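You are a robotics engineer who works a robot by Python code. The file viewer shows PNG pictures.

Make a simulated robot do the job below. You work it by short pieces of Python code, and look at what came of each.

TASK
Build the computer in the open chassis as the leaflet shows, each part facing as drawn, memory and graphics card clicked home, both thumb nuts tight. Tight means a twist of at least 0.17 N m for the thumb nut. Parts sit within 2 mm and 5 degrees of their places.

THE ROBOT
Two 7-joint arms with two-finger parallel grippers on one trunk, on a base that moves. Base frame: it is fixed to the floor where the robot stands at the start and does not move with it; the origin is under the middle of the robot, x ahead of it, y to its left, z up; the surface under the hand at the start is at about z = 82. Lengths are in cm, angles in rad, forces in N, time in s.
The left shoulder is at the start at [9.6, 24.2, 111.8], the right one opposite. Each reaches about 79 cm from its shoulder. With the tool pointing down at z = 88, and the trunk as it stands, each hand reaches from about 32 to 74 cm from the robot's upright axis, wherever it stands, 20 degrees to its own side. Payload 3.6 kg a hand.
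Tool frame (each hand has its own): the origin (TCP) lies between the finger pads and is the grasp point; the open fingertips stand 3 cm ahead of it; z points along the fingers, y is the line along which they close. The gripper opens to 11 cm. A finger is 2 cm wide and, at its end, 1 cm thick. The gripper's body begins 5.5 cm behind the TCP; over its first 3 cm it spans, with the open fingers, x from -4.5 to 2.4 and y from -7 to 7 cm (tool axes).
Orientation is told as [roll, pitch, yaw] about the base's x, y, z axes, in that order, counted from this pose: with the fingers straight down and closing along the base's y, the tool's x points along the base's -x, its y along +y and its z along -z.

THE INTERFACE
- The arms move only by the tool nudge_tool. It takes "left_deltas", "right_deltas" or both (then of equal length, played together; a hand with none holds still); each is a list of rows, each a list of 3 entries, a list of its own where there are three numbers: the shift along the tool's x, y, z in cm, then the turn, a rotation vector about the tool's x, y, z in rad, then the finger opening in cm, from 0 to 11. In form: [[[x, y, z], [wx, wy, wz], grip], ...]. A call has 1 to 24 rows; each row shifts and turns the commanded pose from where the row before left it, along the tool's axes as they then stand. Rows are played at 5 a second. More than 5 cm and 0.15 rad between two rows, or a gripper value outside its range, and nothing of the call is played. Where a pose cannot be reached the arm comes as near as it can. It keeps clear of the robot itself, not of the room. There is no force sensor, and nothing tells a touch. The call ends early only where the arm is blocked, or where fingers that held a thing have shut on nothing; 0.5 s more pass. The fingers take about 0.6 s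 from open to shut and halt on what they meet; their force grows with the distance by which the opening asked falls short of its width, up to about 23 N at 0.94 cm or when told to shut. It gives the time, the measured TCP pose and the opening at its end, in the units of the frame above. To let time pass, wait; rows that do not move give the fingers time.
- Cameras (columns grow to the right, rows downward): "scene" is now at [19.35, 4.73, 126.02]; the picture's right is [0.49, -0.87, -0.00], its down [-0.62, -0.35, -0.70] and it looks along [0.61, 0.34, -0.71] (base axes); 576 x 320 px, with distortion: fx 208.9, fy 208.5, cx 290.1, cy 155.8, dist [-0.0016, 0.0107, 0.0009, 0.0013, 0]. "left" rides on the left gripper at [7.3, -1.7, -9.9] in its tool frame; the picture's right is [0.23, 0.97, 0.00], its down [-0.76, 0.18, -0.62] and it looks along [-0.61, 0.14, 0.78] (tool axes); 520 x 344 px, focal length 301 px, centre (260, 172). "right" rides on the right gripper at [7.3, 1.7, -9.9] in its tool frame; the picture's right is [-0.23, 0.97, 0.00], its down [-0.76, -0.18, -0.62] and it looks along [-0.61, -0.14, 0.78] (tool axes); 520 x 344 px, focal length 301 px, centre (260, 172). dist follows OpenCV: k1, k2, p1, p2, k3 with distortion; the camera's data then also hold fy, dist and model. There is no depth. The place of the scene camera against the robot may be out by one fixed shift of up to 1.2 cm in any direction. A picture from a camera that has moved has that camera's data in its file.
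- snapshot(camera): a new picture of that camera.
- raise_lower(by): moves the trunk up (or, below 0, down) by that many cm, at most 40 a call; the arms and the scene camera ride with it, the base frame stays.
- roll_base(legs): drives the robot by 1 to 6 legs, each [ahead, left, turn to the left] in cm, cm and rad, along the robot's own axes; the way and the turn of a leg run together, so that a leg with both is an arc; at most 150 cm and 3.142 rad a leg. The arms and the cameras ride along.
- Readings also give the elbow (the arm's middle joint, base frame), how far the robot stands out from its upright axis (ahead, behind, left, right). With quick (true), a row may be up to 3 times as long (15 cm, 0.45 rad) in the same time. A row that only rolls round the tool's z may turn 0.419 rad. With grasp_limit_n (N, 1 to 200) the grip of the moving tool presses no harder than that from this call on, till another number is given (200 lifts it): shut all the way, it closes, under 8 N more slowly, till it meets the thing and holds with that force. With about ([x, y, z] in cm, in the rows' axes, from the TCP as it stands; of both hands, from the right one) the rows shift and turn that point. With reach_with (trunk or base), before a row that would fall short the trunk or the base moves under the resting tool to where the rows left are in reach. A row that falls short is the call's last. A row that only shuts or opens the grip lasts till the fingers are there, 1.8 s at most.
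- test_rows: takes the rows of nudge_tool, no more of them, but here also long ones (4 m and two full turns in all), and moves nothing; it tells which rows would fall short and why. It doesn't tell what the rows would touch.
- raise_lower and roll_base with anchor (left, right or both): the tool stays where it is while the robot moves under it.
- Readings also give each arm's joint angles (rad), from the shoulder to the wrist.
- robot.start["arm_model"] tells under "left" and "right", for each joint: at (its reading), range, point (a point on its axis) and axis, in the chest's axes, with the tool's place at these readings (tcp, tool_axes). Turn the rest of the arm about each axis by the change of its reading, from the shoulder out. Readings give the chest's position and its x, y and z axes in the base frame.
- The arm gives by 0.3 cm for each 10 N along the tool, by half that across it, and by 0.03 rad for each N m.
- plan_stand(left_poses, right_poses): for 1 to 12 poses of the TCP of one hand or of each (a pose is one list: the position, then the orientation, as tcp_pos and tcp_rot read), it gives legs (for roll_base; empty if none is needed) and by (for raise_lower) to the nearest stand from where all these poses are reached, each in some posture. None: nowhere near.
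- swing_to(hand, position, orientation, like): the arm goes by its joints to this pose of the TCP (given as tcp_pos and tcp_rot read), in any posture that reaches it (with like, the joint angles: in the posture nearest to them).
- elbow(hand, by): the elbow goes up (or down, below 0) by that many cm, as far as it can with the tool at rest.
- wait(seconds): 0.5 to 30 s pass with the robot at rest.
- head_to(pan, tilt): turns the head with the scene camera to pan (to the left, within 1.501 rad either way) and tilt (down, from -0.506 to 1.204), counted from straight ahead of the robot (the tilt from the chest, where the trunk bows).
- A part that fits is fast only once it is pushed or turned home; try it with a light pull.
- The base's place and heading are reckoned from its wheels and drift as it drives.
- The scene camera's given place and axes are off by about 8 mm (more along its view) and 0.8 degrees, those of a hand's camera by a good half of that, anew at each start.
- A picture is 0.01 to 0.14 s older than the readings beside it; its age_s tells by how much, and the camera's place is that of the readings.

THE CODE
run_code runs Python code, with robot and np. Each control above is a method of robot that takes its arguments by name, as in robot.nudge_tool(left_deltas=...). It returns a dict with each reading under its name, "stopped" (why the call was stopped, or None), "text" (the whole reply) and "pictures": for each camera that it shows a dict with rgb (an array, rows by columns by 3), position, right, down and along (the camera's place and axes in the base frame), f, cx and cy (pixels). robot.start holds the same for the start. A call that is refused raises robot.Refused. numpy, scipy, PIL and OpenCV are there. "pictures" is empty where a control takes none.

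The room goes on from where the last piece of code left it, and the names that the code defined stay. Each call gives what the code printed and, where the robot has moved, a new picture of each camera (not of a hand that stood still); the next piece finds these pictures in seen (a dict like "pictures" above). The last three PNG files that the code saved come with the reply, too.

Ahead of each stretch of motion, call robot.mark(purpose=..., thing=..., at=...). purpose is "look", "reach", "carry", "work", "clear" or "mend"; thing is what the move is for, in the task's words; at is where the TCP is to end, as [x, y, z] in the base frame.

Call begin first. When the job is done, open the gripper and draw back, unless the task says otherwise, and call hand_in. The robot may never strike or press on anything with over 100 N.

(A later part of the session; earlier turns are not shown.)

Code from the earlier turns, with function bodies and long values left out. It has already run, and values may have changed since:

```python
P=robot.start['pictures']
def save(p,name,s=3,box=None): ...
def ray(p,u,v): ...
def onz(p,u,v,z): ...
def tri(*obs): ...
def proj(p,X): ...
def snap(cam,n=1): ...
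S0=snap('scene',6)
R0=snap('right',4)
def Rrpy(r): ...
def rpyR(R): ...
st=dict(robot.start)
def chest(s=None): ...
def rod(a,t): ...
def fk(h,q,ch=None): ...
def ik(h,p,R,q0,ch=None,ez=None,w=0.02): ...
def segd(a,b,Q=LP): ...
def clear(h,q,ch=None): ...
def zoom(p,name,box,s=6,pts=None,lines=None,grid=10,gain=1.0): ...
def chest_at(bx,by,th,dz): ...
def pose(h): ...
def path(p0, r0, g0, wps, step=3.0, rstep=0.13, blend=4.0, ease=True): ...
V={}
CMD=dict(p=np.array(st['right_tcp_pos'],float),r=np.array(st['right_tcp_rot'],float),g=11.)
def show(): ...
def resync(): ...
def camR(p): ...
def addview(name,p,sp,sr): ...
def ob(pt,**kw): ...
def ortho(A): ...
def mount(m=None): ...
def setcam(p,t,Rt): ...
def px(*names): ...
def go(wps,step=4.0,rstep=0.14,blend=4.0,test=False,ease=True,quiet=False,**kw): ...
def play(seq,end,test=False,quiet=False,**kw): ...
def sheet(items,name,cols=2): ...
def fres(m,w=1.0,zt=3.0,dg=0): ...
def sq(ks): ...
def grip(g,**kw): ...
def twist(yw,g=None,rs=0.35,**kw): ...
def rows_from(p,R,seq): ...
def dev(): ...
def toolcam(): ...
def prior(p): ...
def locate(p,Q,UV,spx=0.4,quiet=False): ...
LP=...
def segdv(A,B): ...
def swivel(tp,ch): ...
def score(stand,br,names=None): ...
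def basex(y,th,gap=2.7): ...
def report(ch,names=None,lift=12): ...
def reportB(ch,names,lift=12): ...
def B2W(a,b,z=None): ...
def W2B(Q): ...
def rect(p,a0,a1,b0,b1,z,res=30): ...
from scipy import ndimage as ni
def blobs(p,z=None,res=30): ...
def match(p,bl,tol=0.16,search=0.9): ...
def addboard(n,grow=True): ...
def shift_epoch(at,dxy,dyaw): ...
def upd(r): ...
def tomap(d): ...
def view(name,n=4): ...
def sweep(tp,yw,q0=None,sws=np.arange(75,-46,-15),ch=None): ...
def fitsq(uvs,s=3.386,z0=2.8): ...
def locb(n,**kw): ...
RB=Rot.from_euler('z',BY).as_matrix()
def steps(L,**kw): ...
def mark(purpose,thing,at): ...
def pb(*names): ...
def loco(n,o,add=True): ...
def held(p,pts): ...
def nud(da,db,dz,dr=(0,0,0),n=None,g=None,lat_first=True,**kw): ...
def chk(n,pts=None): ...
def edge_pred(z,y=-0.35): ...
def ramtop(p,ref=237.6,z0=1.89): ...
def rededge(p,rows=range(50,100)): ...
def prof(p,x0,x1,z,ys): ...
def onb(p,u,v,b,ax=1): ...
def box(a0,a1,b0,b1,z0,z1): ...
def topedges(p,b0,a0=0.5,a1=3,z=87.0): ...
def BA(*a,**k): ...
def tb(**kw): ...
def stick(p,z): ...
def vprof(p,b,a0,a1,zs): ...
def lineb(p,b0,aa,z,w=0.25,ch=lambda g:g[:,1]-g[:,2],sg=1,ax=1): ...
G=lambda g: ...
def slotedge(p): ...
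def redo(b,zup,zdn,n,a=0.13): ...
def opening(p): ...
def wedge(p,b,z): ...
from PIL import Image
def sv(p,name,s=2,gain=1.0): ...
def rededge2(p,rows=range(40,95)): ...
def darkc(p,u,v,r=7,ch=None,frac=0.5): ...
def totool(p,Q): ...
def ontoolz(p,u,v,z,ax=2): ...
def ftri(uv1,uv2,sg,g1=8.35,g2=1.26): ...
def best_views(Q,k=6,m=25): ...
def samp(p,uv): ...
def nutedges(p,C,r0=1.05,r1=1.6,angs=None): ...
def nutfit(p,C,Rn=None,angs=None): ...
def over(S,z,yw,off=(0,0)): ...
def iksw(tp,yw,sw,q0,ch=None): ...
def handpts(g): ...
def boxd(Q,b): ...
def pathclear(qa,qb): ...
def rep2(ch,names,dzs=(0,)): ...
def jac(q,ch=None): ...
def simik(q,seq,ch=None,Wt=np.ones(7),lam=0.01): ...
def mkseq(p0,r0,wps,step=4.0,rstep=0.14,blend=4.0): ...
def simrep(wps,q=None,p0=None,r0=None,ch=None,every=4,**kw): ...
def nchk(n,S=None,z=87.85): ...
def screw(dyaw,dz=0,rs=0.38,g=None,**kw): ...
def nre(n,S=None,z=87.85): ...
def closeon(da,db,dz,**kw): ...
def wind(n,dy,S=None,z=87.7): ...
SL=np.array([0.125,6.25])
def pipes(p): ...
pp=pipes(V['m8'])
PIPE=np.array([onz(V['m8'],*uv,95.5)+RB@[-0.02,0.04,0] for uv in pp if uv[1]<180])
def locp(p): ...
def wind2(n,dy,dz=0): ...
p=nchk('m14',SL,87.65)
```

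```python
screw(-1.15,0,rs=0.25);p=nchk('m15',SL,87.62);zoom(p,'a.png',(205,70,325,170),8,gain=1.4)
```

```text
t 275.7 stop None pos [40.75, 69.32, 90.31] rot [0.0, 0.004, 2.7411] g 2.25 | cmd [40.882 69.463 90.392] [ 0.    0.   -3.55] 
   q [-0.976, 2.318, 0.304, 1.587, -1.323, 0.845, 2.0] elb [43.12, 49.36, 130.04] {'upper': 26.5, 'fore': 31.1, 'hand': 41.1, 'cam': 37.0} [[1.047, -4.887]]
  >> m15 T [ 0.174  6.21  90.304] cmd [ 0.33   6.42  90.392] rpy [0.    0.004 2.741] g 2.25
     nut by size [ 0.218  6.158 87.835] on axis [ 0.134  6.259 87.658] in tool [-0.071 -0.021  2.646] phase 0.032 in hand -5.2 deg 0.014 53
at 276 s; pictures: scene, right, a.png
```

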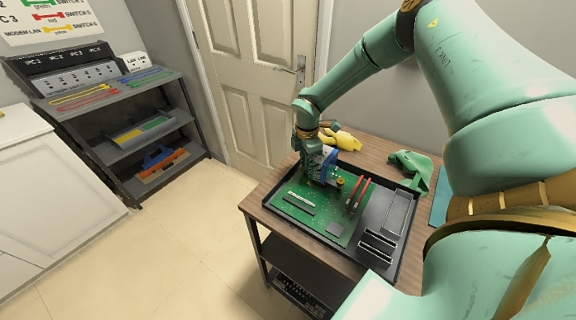

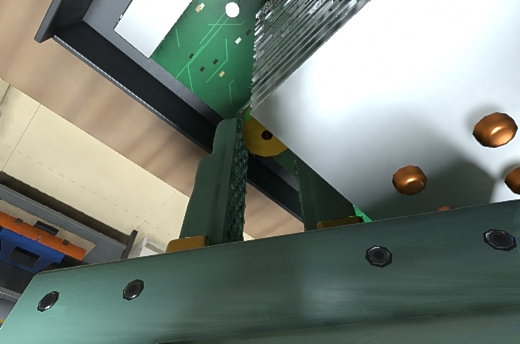

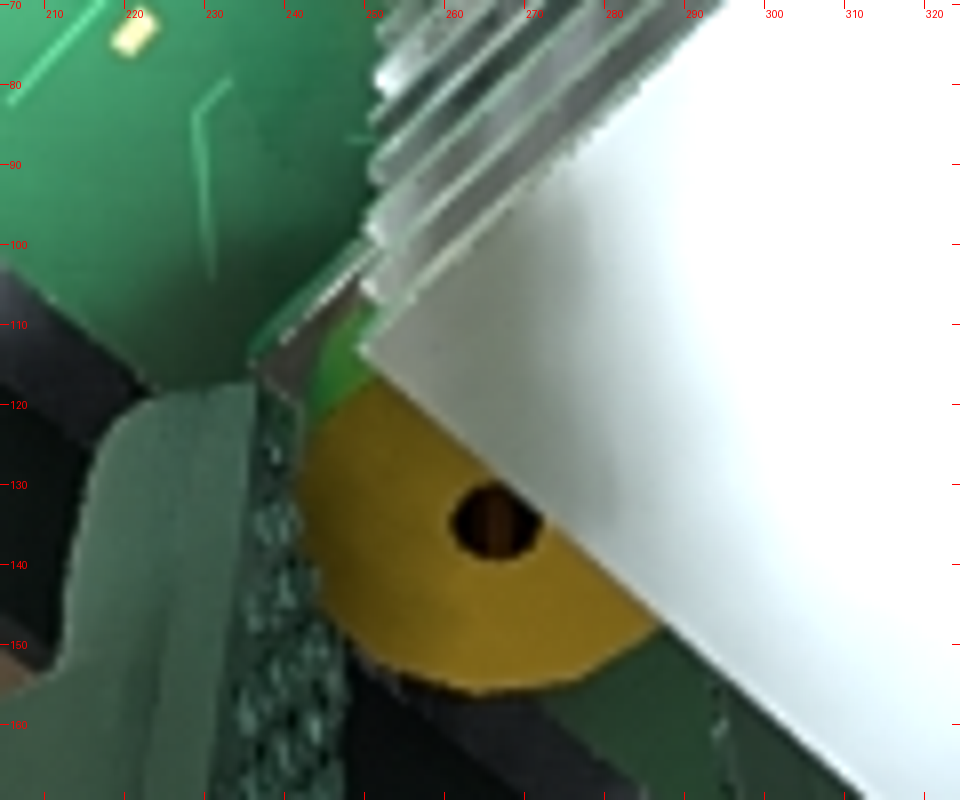

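```python
screw(-0.38,0,rs=0.2);print(st['right_gripper_width'])
screw(-0.42,0,rs=0.22);print(st['right_gripper_width'])
```

```text
t 276.6 stop None pos [40.73, 69.26, 90.26] rot [0.004, 0.004, 2.3511] g 2.4 | cmd [40.882 69.463 90.392] [ 0.    0.   -3.93] 
   q [-0.974, 2.327, 0.291, 1.581, -1.295, 0.84, 2.372] elb [42.91, 49.4, 130.41] {'upper': 26.6, 'fore': 31.3, 'hand': 41.2, 'cam': 35.0} [[0.873, -5.411]]
2.4
t 277.3 stop None pos [40.73, 69.44, 90.5] rot [0.002, 0.006, 1.9431] g 2.25 | cmd [40.882 69.463 90.392] [ 0.    0.   -4.35] 
   q [-0.96, 2.358, 0.25, 1.583, -1.236, 0.803, 2.77] elb [42.05, 49.65, 130.93] {'upper': 27.0, 'fore': 32.1, 'hand': 41.2, 'cam': 34.1} [[0.349, -5.76]]
2.25
at 277 s; pictures: scene, right
```

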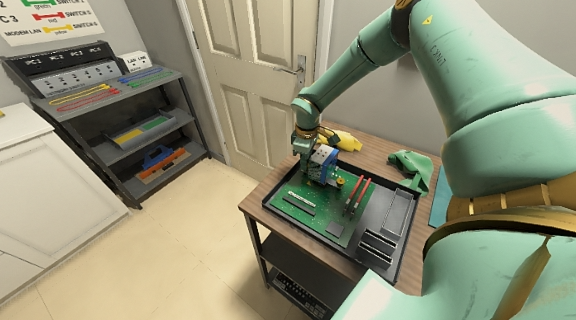

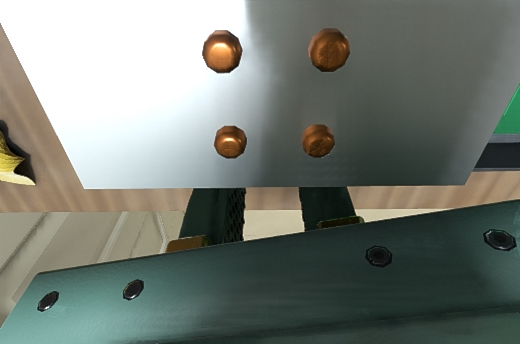

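```python
print(LP.min(0),LP.max(0));print([n for n in V if n[0] in 'SRL'])
Lc=LP.mean(0)
for n in V:
    p=V[n]
    if n[0] in 'SRL' or n in('v0',):print(n,np.round(p['position'],1),np.round(proj(p,[Lc])[0]),np.round((Lc-p['position'])@p['along'],1))
sv(V['R0'],'a.png',3);sv(V['S0'],'b.png',3)
```

```text
[ 28.8 -15.5  82.4] [ 49.9  28.8 108.6]
['R1']
v0 [ 12.1  55.  138.1] [-477. -425.] 21.2
R1 [ 34.1  -2.6 138.1] [348. -33.] 35.3
Traceback (most recent call last):
  File "code190", line 6, in <module>
    sv(V['R0'],'a.png',3);sv(V['S0'],'b.png',3)
       ~^^^^^^
KeyError: 'R0'
at 277 s; pictures: none, as the robot has not moved
```

```python
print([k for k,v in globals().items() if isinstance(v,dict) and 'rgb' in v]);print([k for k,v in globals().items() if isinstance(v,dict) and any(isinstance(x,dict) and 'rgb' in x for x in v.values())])
import os;print(sorted(os.listdir('.'))[:80])
S_=robot.start['pictures'];sv(S_['right'],'a.png',3);sv(S_['scene'],'b.png',3);sv(V['R1'],'c.png',3)
```

```text
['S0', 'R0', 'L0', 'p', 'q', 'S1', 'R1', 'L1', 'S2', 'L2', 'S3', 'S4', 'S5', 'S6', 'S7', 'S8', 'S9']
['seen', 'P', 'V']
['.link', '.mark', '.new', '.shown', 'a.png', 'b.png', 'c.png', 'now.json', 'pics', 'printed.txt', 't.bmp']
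at 277 s; pictures: a.png, b.png, c.png
```

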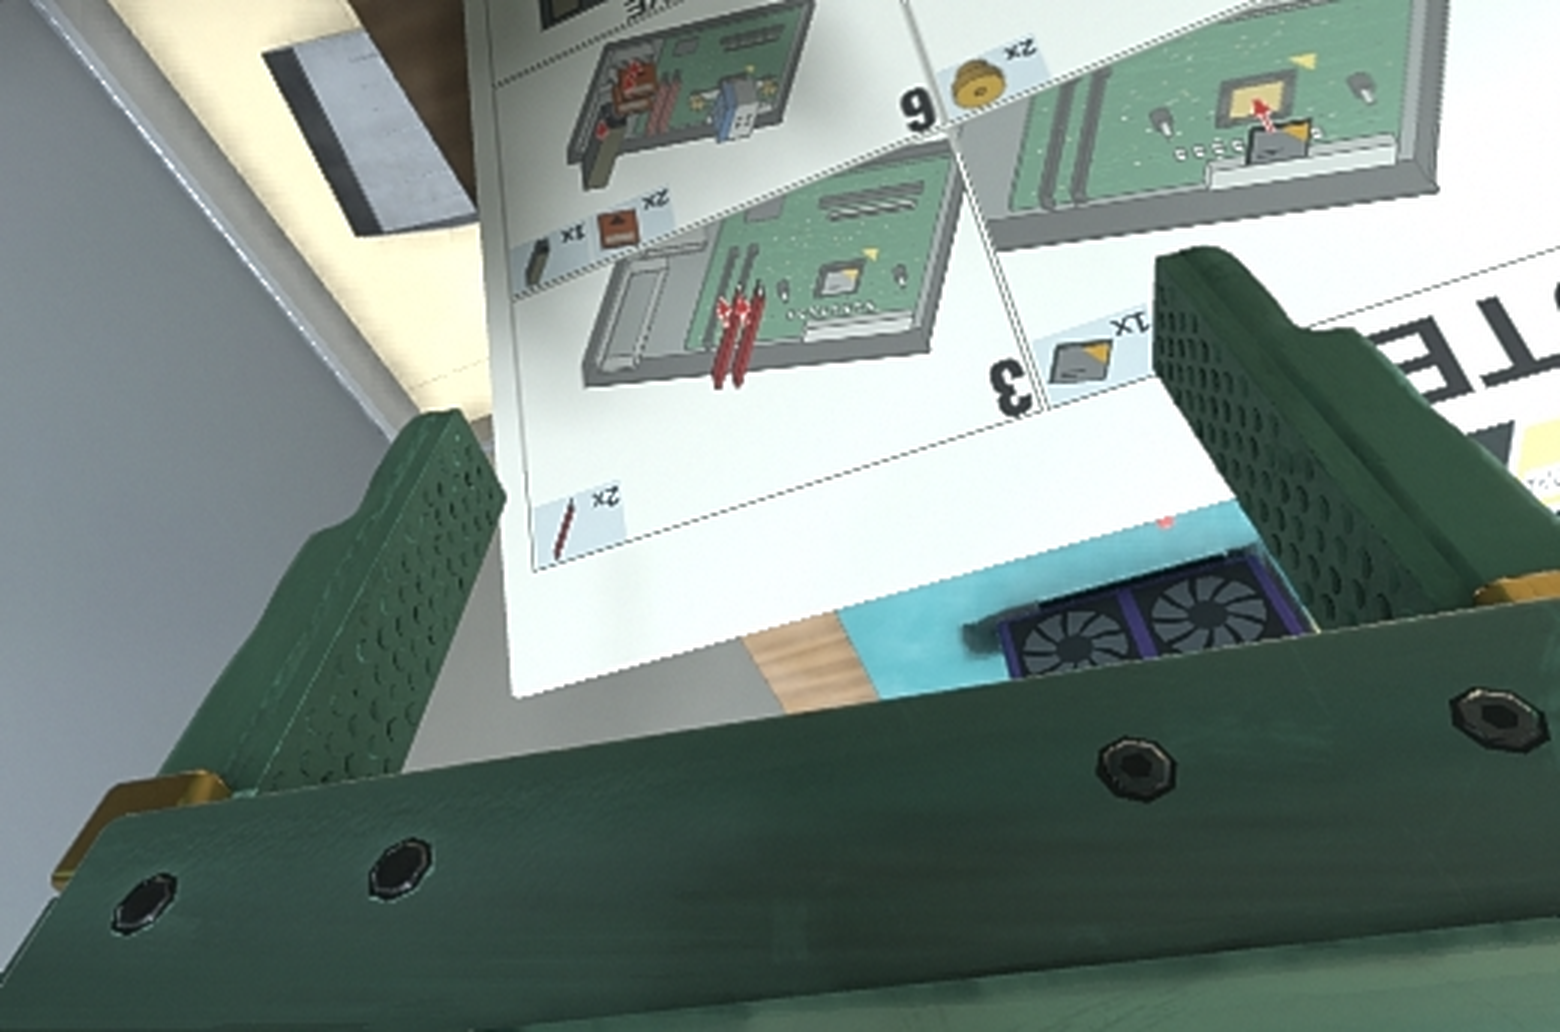

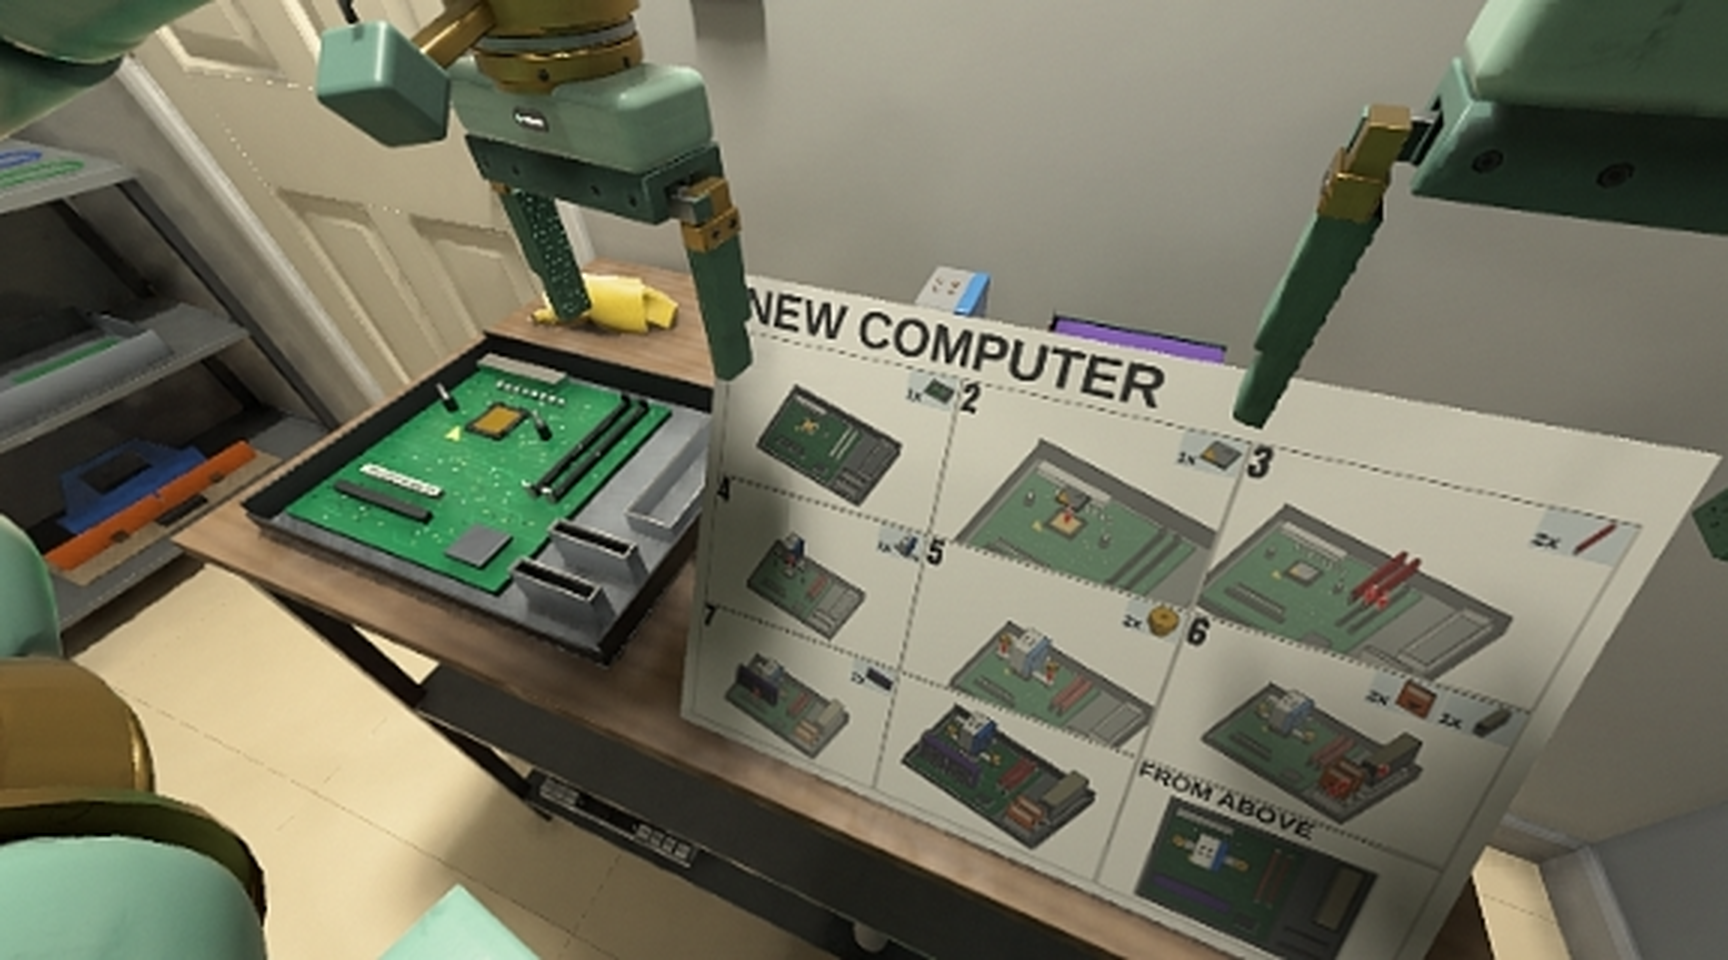

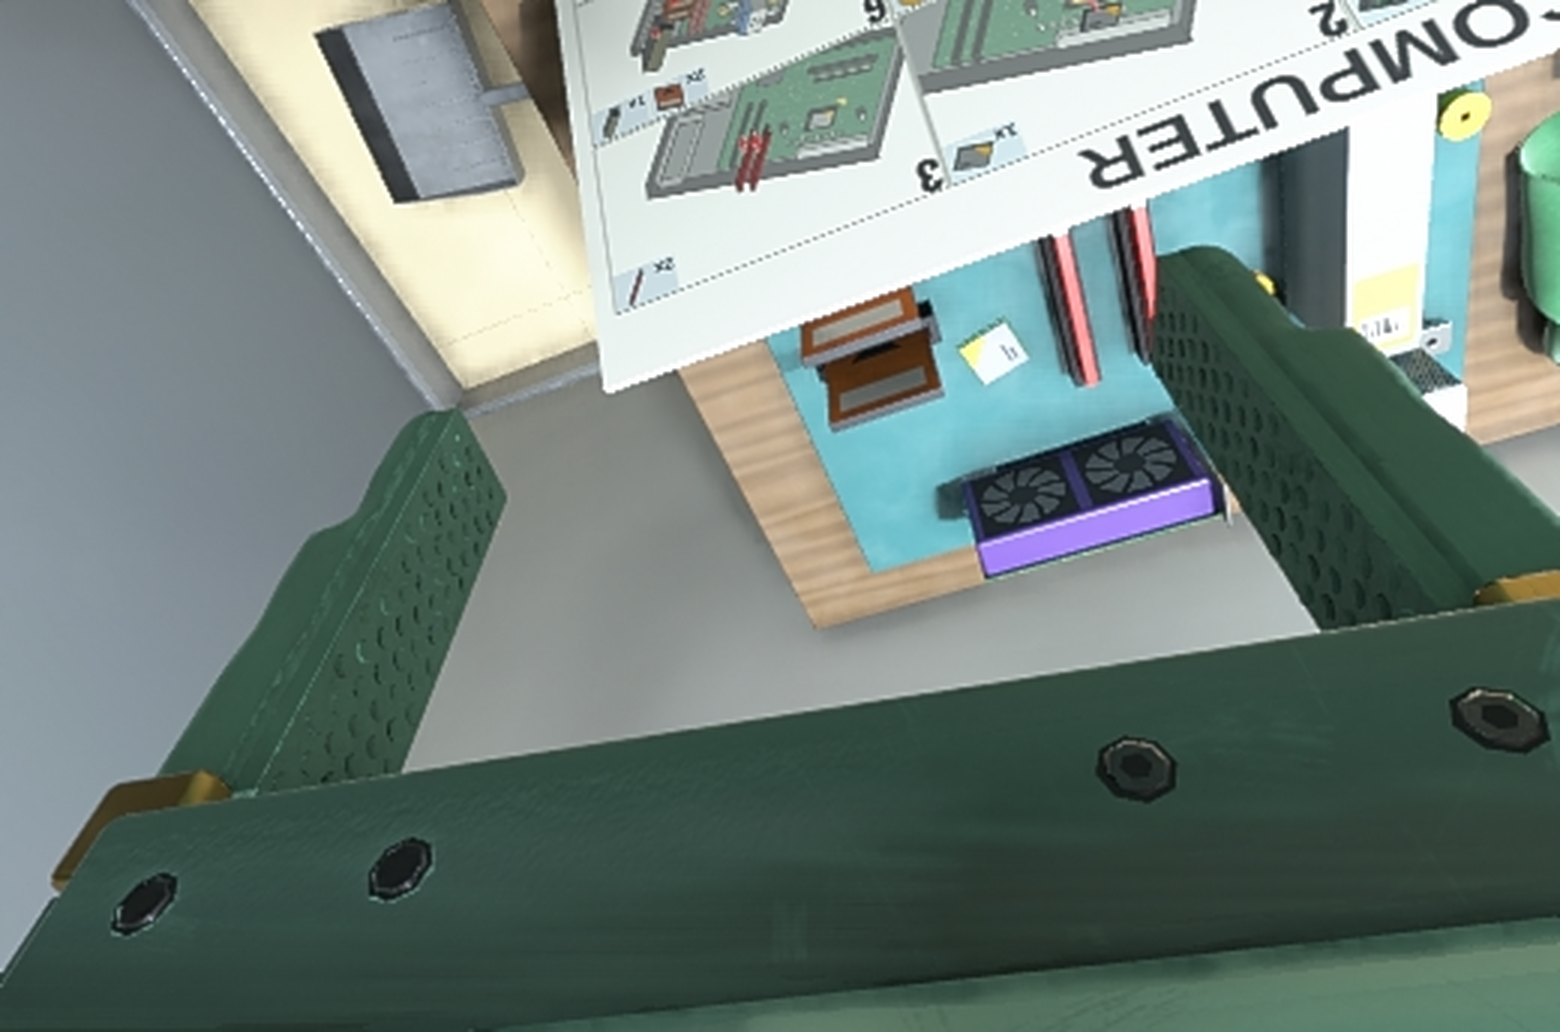

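```python
def crop(p,box,s,rot=0,gain=1.0,gam=1.0):
    a=np.clip((np.asarray(p['rgb'],float)/255*gain)**gam*255,0,255).astype(np.uint8);im=Image.fromarray(a).crop([int(b) for b in box]);im=im.resize((im.width*s,im.height*s),Image.LANCZOS);return im.rotate(rot) if rot else im
def tile(ims,name,cols):
    w=max(i.width for i in ims);h=max(i.height for i in ims);im=Image.new('RGB',(w*cols,h*(-(-len(ims)//cols))))
    for k,i in enumerate(ims):im.paste(i,(w*(k%cols),h*(k//cols)))
    im.save(name)
tile([crop(R0,(175,10,235,70),12,180,1.5,0.8),crop(R0,(160,55,220,105),12,180,1.5,0.8),crop(S0,(325,240,385,290),12,0,1.7,0.8),crop(S0,(425,225,510,320),8,0,2,0.8)],'a.png',2)
ims=[]
for nm,Q,nrm in(('near',B2W(4.1,-40.4,87),-1),('far',B2W(19.05,-40.7,87),1)):
    o=[]
    for d,n,u,v in best_views(Q,60,5):
        c_=W2B(V[n]['position'])-W2B(Q);ang=nrm*c_[0]/np.linalg.norm(c_)
        if ang>0.08:o.append((d/ang**0.5,n,u,v,d,ang))
    o.sort();print(nm,[(x[1],round(x[4]),round(x[5],2)) for x in o[:6]])
    ims+=[crop(V[n],(u-55,v-55,u+55,v+55),4,0,1.3,0.7) for _,n,u,v,d,a in o[:4]]+[Image.new('RGB',(10,10))]*max(0,4-len(o))
tile(ims,'b.png',4)
```

```text
near [('v1', 52, np.float64(0.45)), ('v2', 40, np.float64(0.17)), ('R1', 60, np.float64(0.36))]
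far [('v42', 21, np.float64(0.61)), ('v41', 27, np.float64(0.43)), ('v17', 26, np.float64(0.16))]
at 277 s; pictures: a.png, b.png
```

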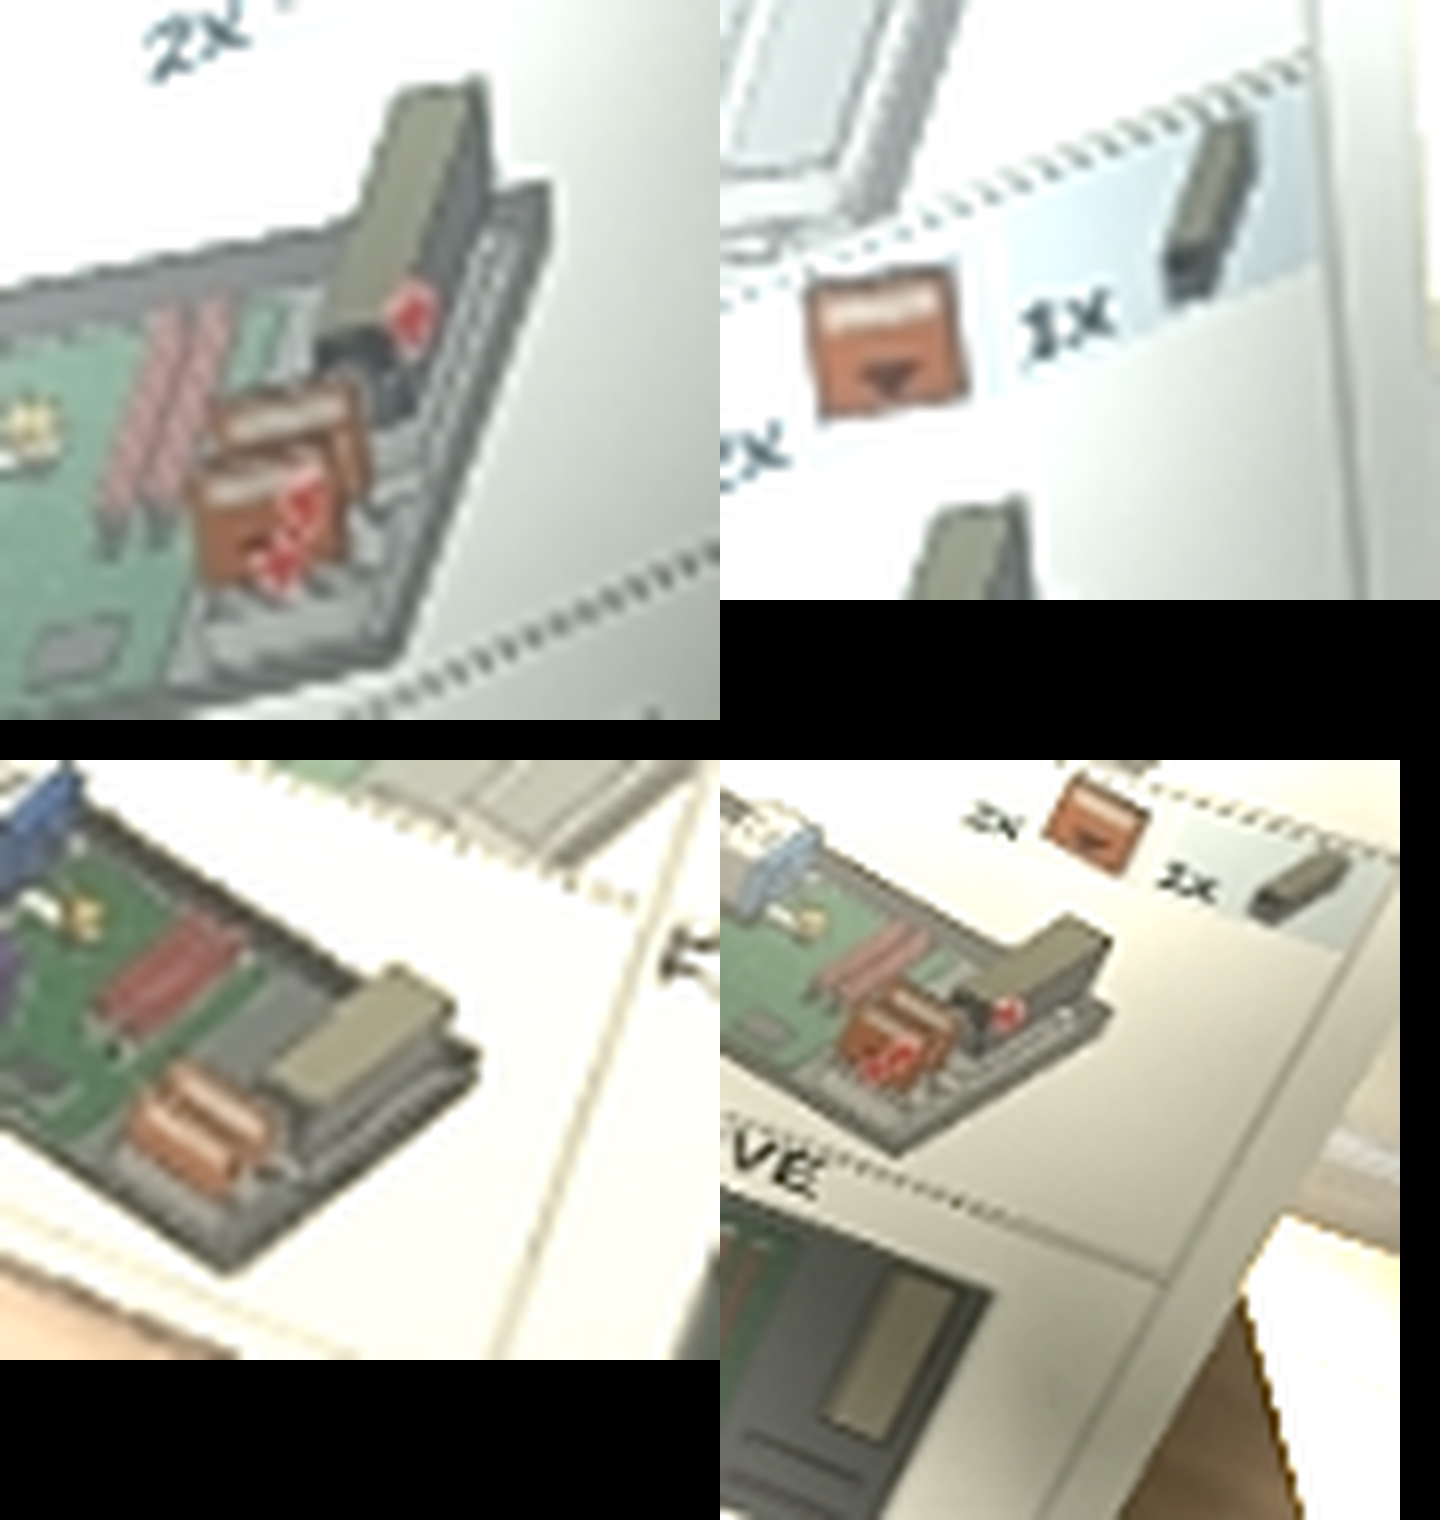

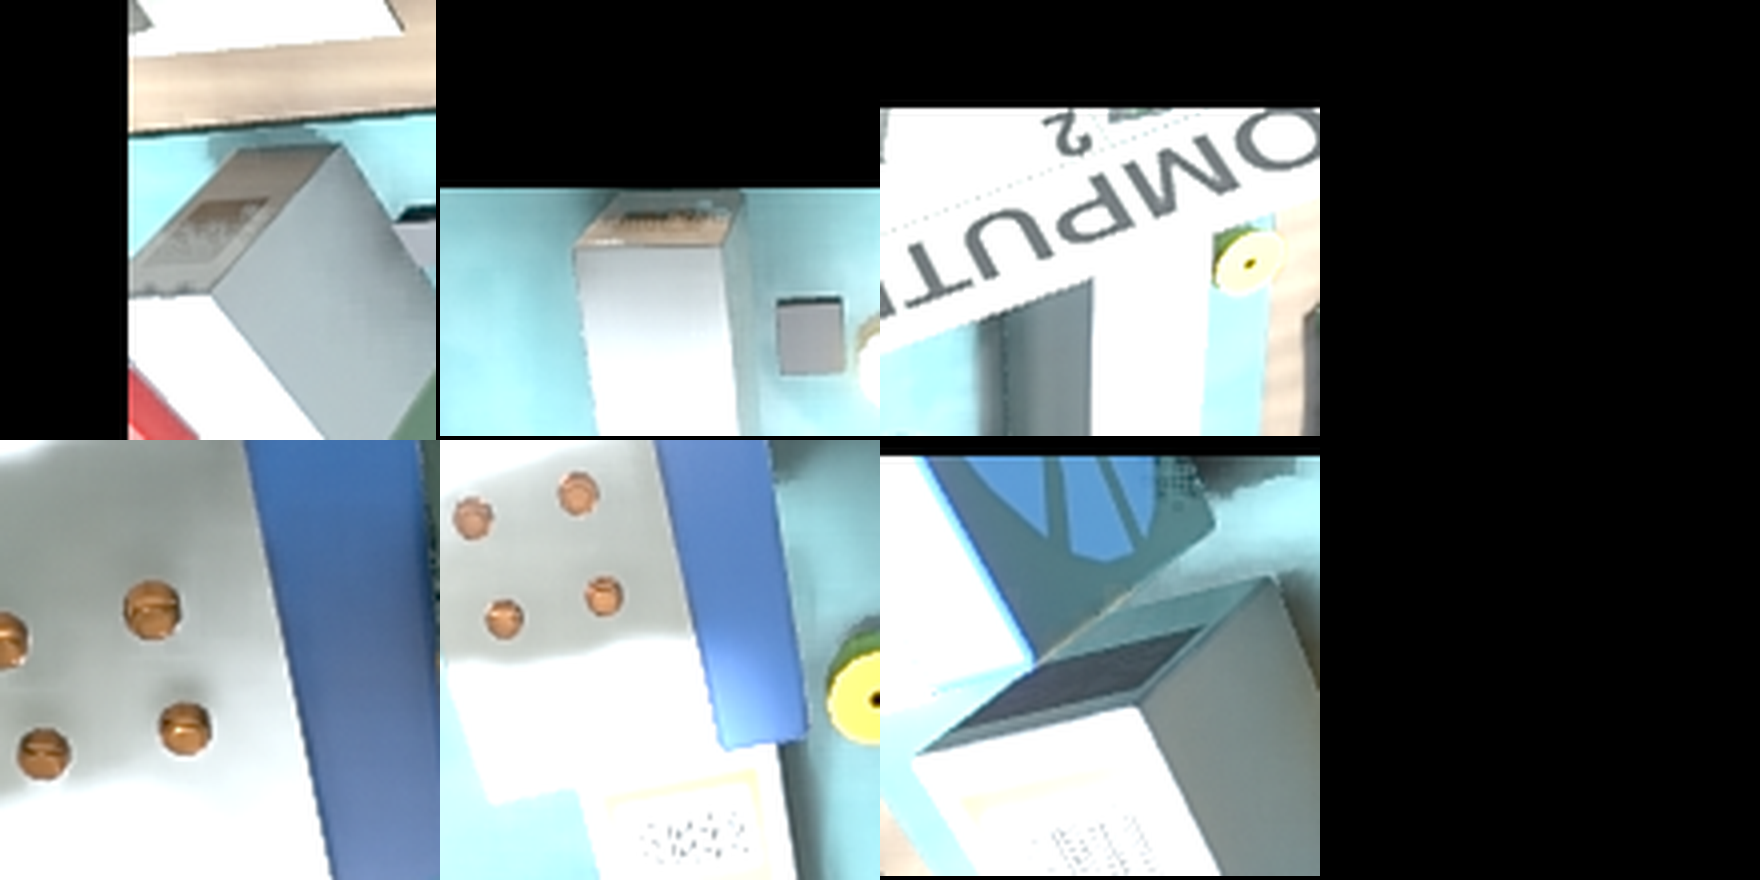

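```python
np.set_printoptions(linewidth=220)
g=np.asarray(R0['rgb'],float).mean(2)
print('cols',np.arange(196,214));
for v in range(31,47):print(v,g[v,196:214].round().astype(int))
print('icon');print(np.arange(174,188))
for v in range(77,90):print(v,g[v,174:188].round().astype(int))
print('digit 6 min',g[28:45,298:314].min(),'digit 3 min',g[118:140,328:346].min(),'arrow on drive',g[70:77,202:210].min())
print({k:(np.round(v['position'],0).tolist()) for k,v in P.items()})
print(os.listdir('pics')[:10],len(os.listdir('pics')))
```

```text
cols [196 197 198 199 200 201 202 203 204 205 206 207 208 209 210 211 212 213]
31 [63 68 93 77 82 88 96 91 54 63 68 55 89 90 70 66 67 73]
32 [ 62  73  98  78  93  96 100  95  61  61  79  53  65  78  69  49  46  46]
33 [ 60  81 104  78  98 100 102  99  69  61  79  51  42  47  57  64  69  82]
34 [ 69  95  81  95 101  89  63  59  61  56  62  69  73  86 103 106 107 107]
35 [ 74 102  75 100  62  48  53  56  70  59  88 106 105 105 105 107 105  94]
36 [ 87  95  87 102  52  45  57  59  74  58  88 103  98  88  73  68  65  69]
37 [96 85 94 76 58 47 60 58 72 57 69 70 67 68 79 60 56 58]
38 [112  74 100  65  59  55  70  54  64  72  67  72  51  70  87 102  98  83]
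39 [ 92  91  96  55  65  63  44  42  53  63  64  47  51 109 110 108  84  91]
40 [ 82  98  75  67  98  77  47  40  43  46  43  37  48 108 109 104  80  93]
41 [ 80 101  60  75  76  80  47  40  41  46  49  47  58 105 107  97  82  95]
42 [ 89  88  60  85  69  72  67  51  46  57  64  74  85 107 109  86  89  97]
43 [103  78  64  76  64  70  89  84  86  87  86  83  90 108 108  79  97  99]
44 [105  57  70  79  71  97 106  85  83  84  83  83  98 109  98  87  88  88]
45 [ 88  59  71  99  95 101  87  81  82  83  83  83 110 112 106  99  91  89]
46 [74 60 63 73 87 89 82 82 83 84 84 83 86 75 79 80 82 84]
icon
[174 175 176 177 178 179 180 181 182 183 184 185 186 187]
77 [143 145 146 148 151 153 158 160 162 156 147 150 152  98]
78 [143 146 147 151 155 159 162 149 145 148 148 150 156 142]
79 [145 148 150 155 154 139 142 105 106 142 150 151 158 164]
80 [147 149 140 139 119  64  60  53  78 141 153 152 155 128]
81 [130 131 136 143  91  50  55  58  74 135 155 153 156 160]
82 [130 132 138 140  71  50  47  39  54 128 156 153 155 158]
83 [132 135 141 133  65  49  41  38  50 125 155 155 154 156]
84 [133 138 143  85  56  51  55  57  76 149 155 153 154 157]
85 [134 139 136  70  59  71  85  81  97 157 154 153 156 156]
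86 [136 140 109  59  57  83  82  80 128 155 153 153 155 157]
87 [137 143  85  56  63  82  79  86 141 154 152 153 155 156]
88 [142 147  68  55  72  81  77  98 154 153 152 154 155 158]
89 [142 103  58  59  79  80  78 124 154 151 152 154 155 157]
digit 6 min 46.416666666666664 digit 3 min 53.333333333333336 arrow on drive 44.833333333333336
{'scene': [19.0, 5.0, 126.0], 'right': [34.0, -3.0, 123.0], 'left': [31.0, 29.0, 119.0]}
['738_right.png', '294_right.json', '222_right.json', '136_right.png', '1113_right.json', '1013_right.json', '001_scene.png', '1095_right.json', '221_right.png', '909_right.json'] 2132
at 277 s; pictures: none, as the robot has not moved
```

```python
for nm,Q in(('bay front',B2W(-15,-22.5,86)),('bay back',B2W(-10.5,-22.5,86)),('bayR',B2W(-14,-26,86)),('psu near',B2W(-5,-23,85)),('psu far',B2W(9,-23,85))):
    print(nm,[(n,round(d),round(u),round(v)) for d,n,u,v in best_views(Q,400,10) if n[0] not in 'w' and n not in['v%d'%i for i in list(range(21,27))+list(range(31,41))+list(range(48,66))]][:22])
tile([crop(V[n],(0,0,520,344),1) .resize((780,516)) for n in('v1','v11','v16','v43','n9','c4')],'a.png',2)
```

```text
bay front [('v16', 36, 472, 176), ('v1', 36, 90, 11)]
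bay back [('n11', 29, 418, 204), ('v16', 32, 462, 144), ('v1', 37, 109, 59)]
bayR [('v1', 38, 60, 26)]
psu near [('x9', 22, 493, 148), ('x13', 22, 464, 145), ('x14', 22, 463, 145), ('x8', 22, 492, 145), ('x12', 22, 463, 144), ('x7', 22, 488, 140), ('x11', 22, 460, 141), ('v30', 22, 437, 143), ('x6', 22, 486, 139), ('x10', 22, 490, 143), ('x5', 22, 480, 134), ('x4', 23, 469, 128), ('x3', 23, 469, 128), ('v20', 23, 471, 128), ('v47', 25, 457, 140), ('n9', 27, 61, 220), ('n11', 27, 442, 144), ('v16', 30, 447, 87), ('v46', 33, 415, 168), ('v1', 40, 127, 103), ('v17', 48, 96, 255)]
psu far [('c2', 26, 450, 149), ('c3', 26, 450, 149), ('v45', 27, 445, 144), ('v46', 27, 430, 15), ('c1', 29, 421, 119), ('v41', 39, 145, 199), ('v17', 41, 23, 178), ('v2', 44, 354, 41), ('v3', 46, 443, 34), ('v1', 47, 162, 191), ('v0', 69, 25, 55)]
at 277 s; pictures: a.png
```

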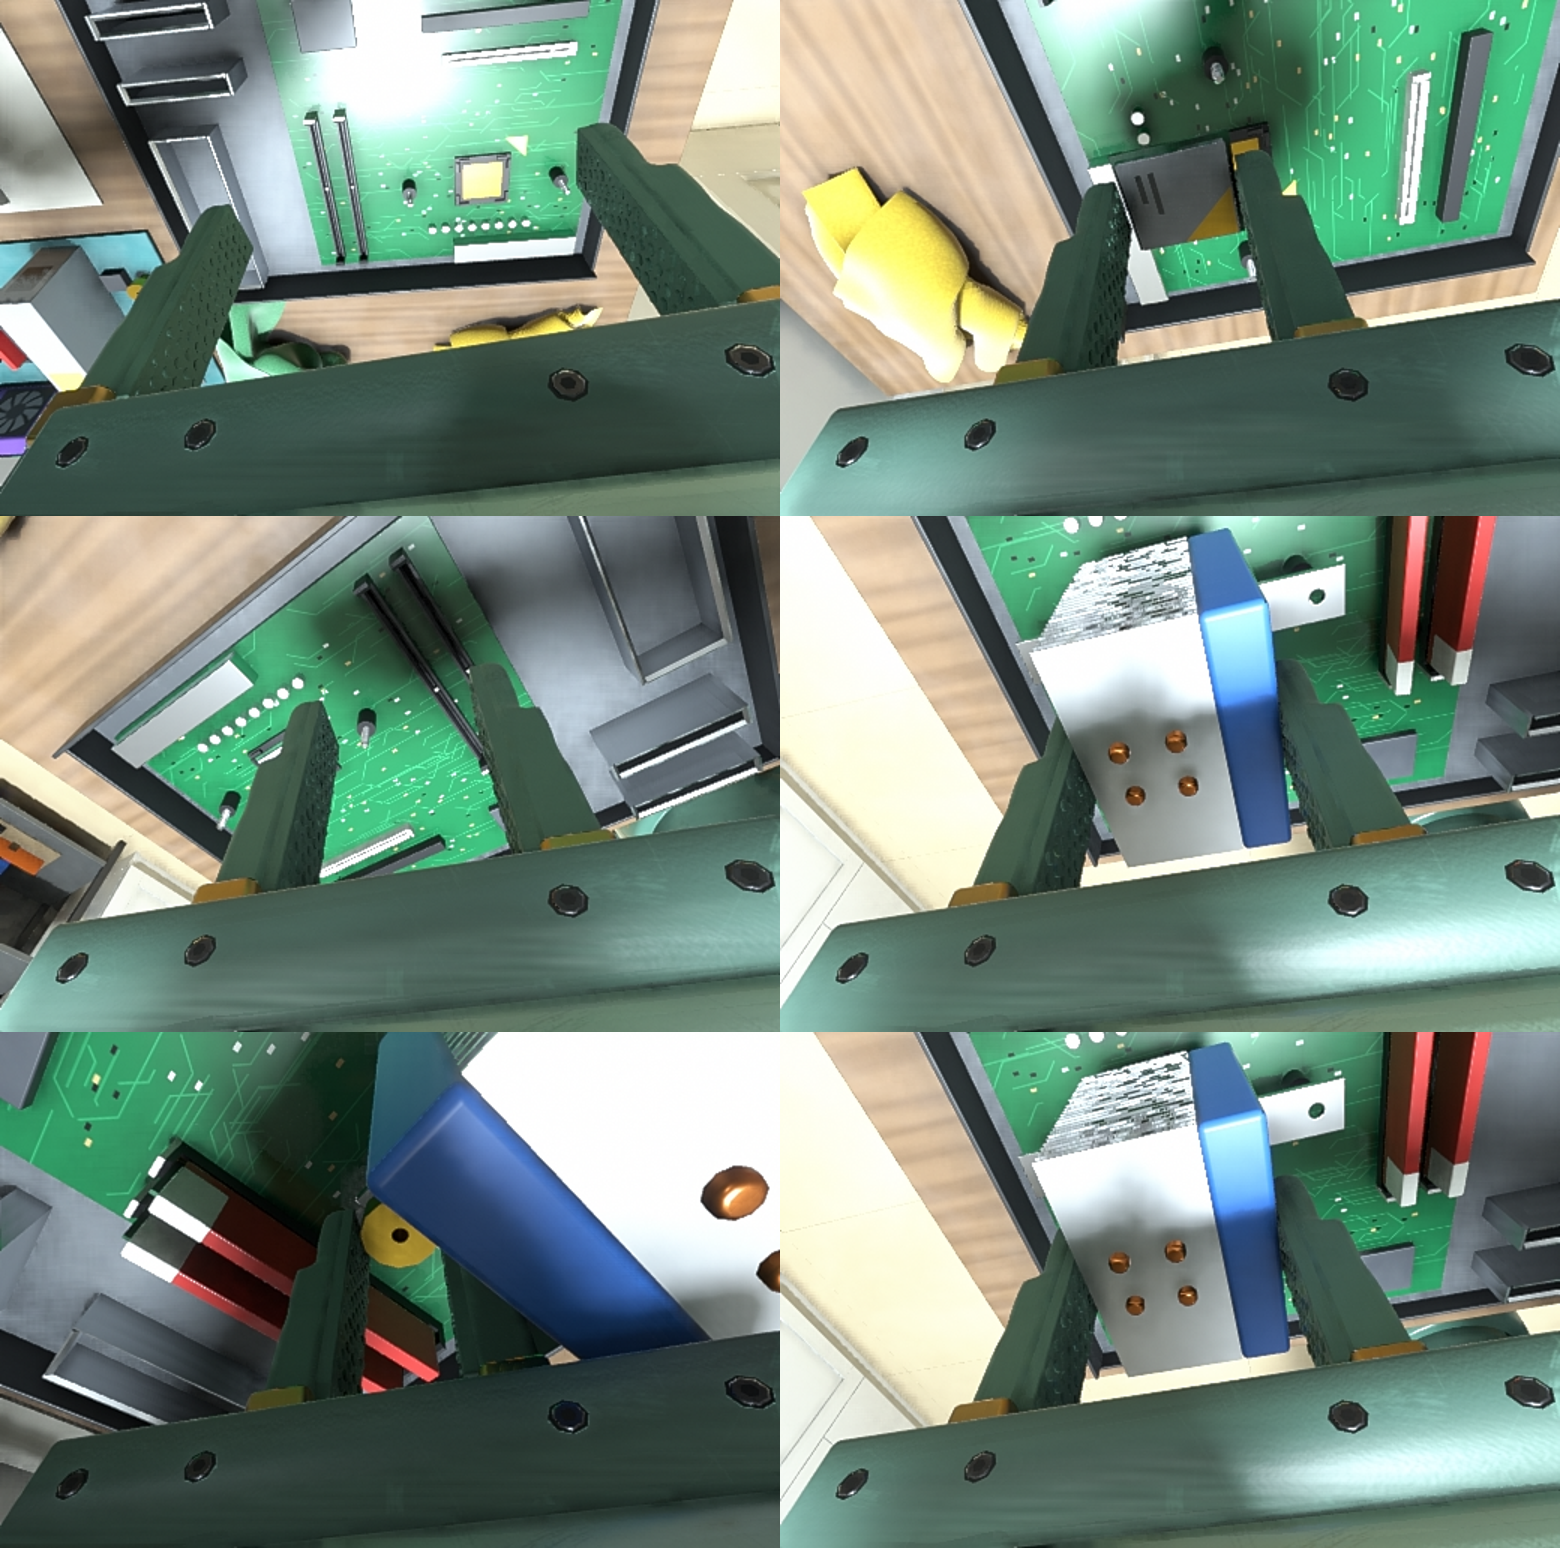

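```python
sheet([('v1',(50,0,180,110),7,dict(gain=1.2)),('v16',(385,70,520,210),6,dict(gain=1.3)),('n9',(20,165,110,255),8,dict(gain=1.3)),('x13',(350,100,520,230),5,dict(gain=1.3))],'a.png',2)
sheet([('c4',(455,90,520,190),8,dict(gain=1.4)),('n11',(350,100,500,225),6,dict(gain=1.3)),('v46',(370,0,490,200),4,dict(gain=1.3)),('v1',(130,160,200,210),10,dict(gain=1.3))],'b.png',2)
```

```text
at 277 s; pictures: a.png, b.png
```

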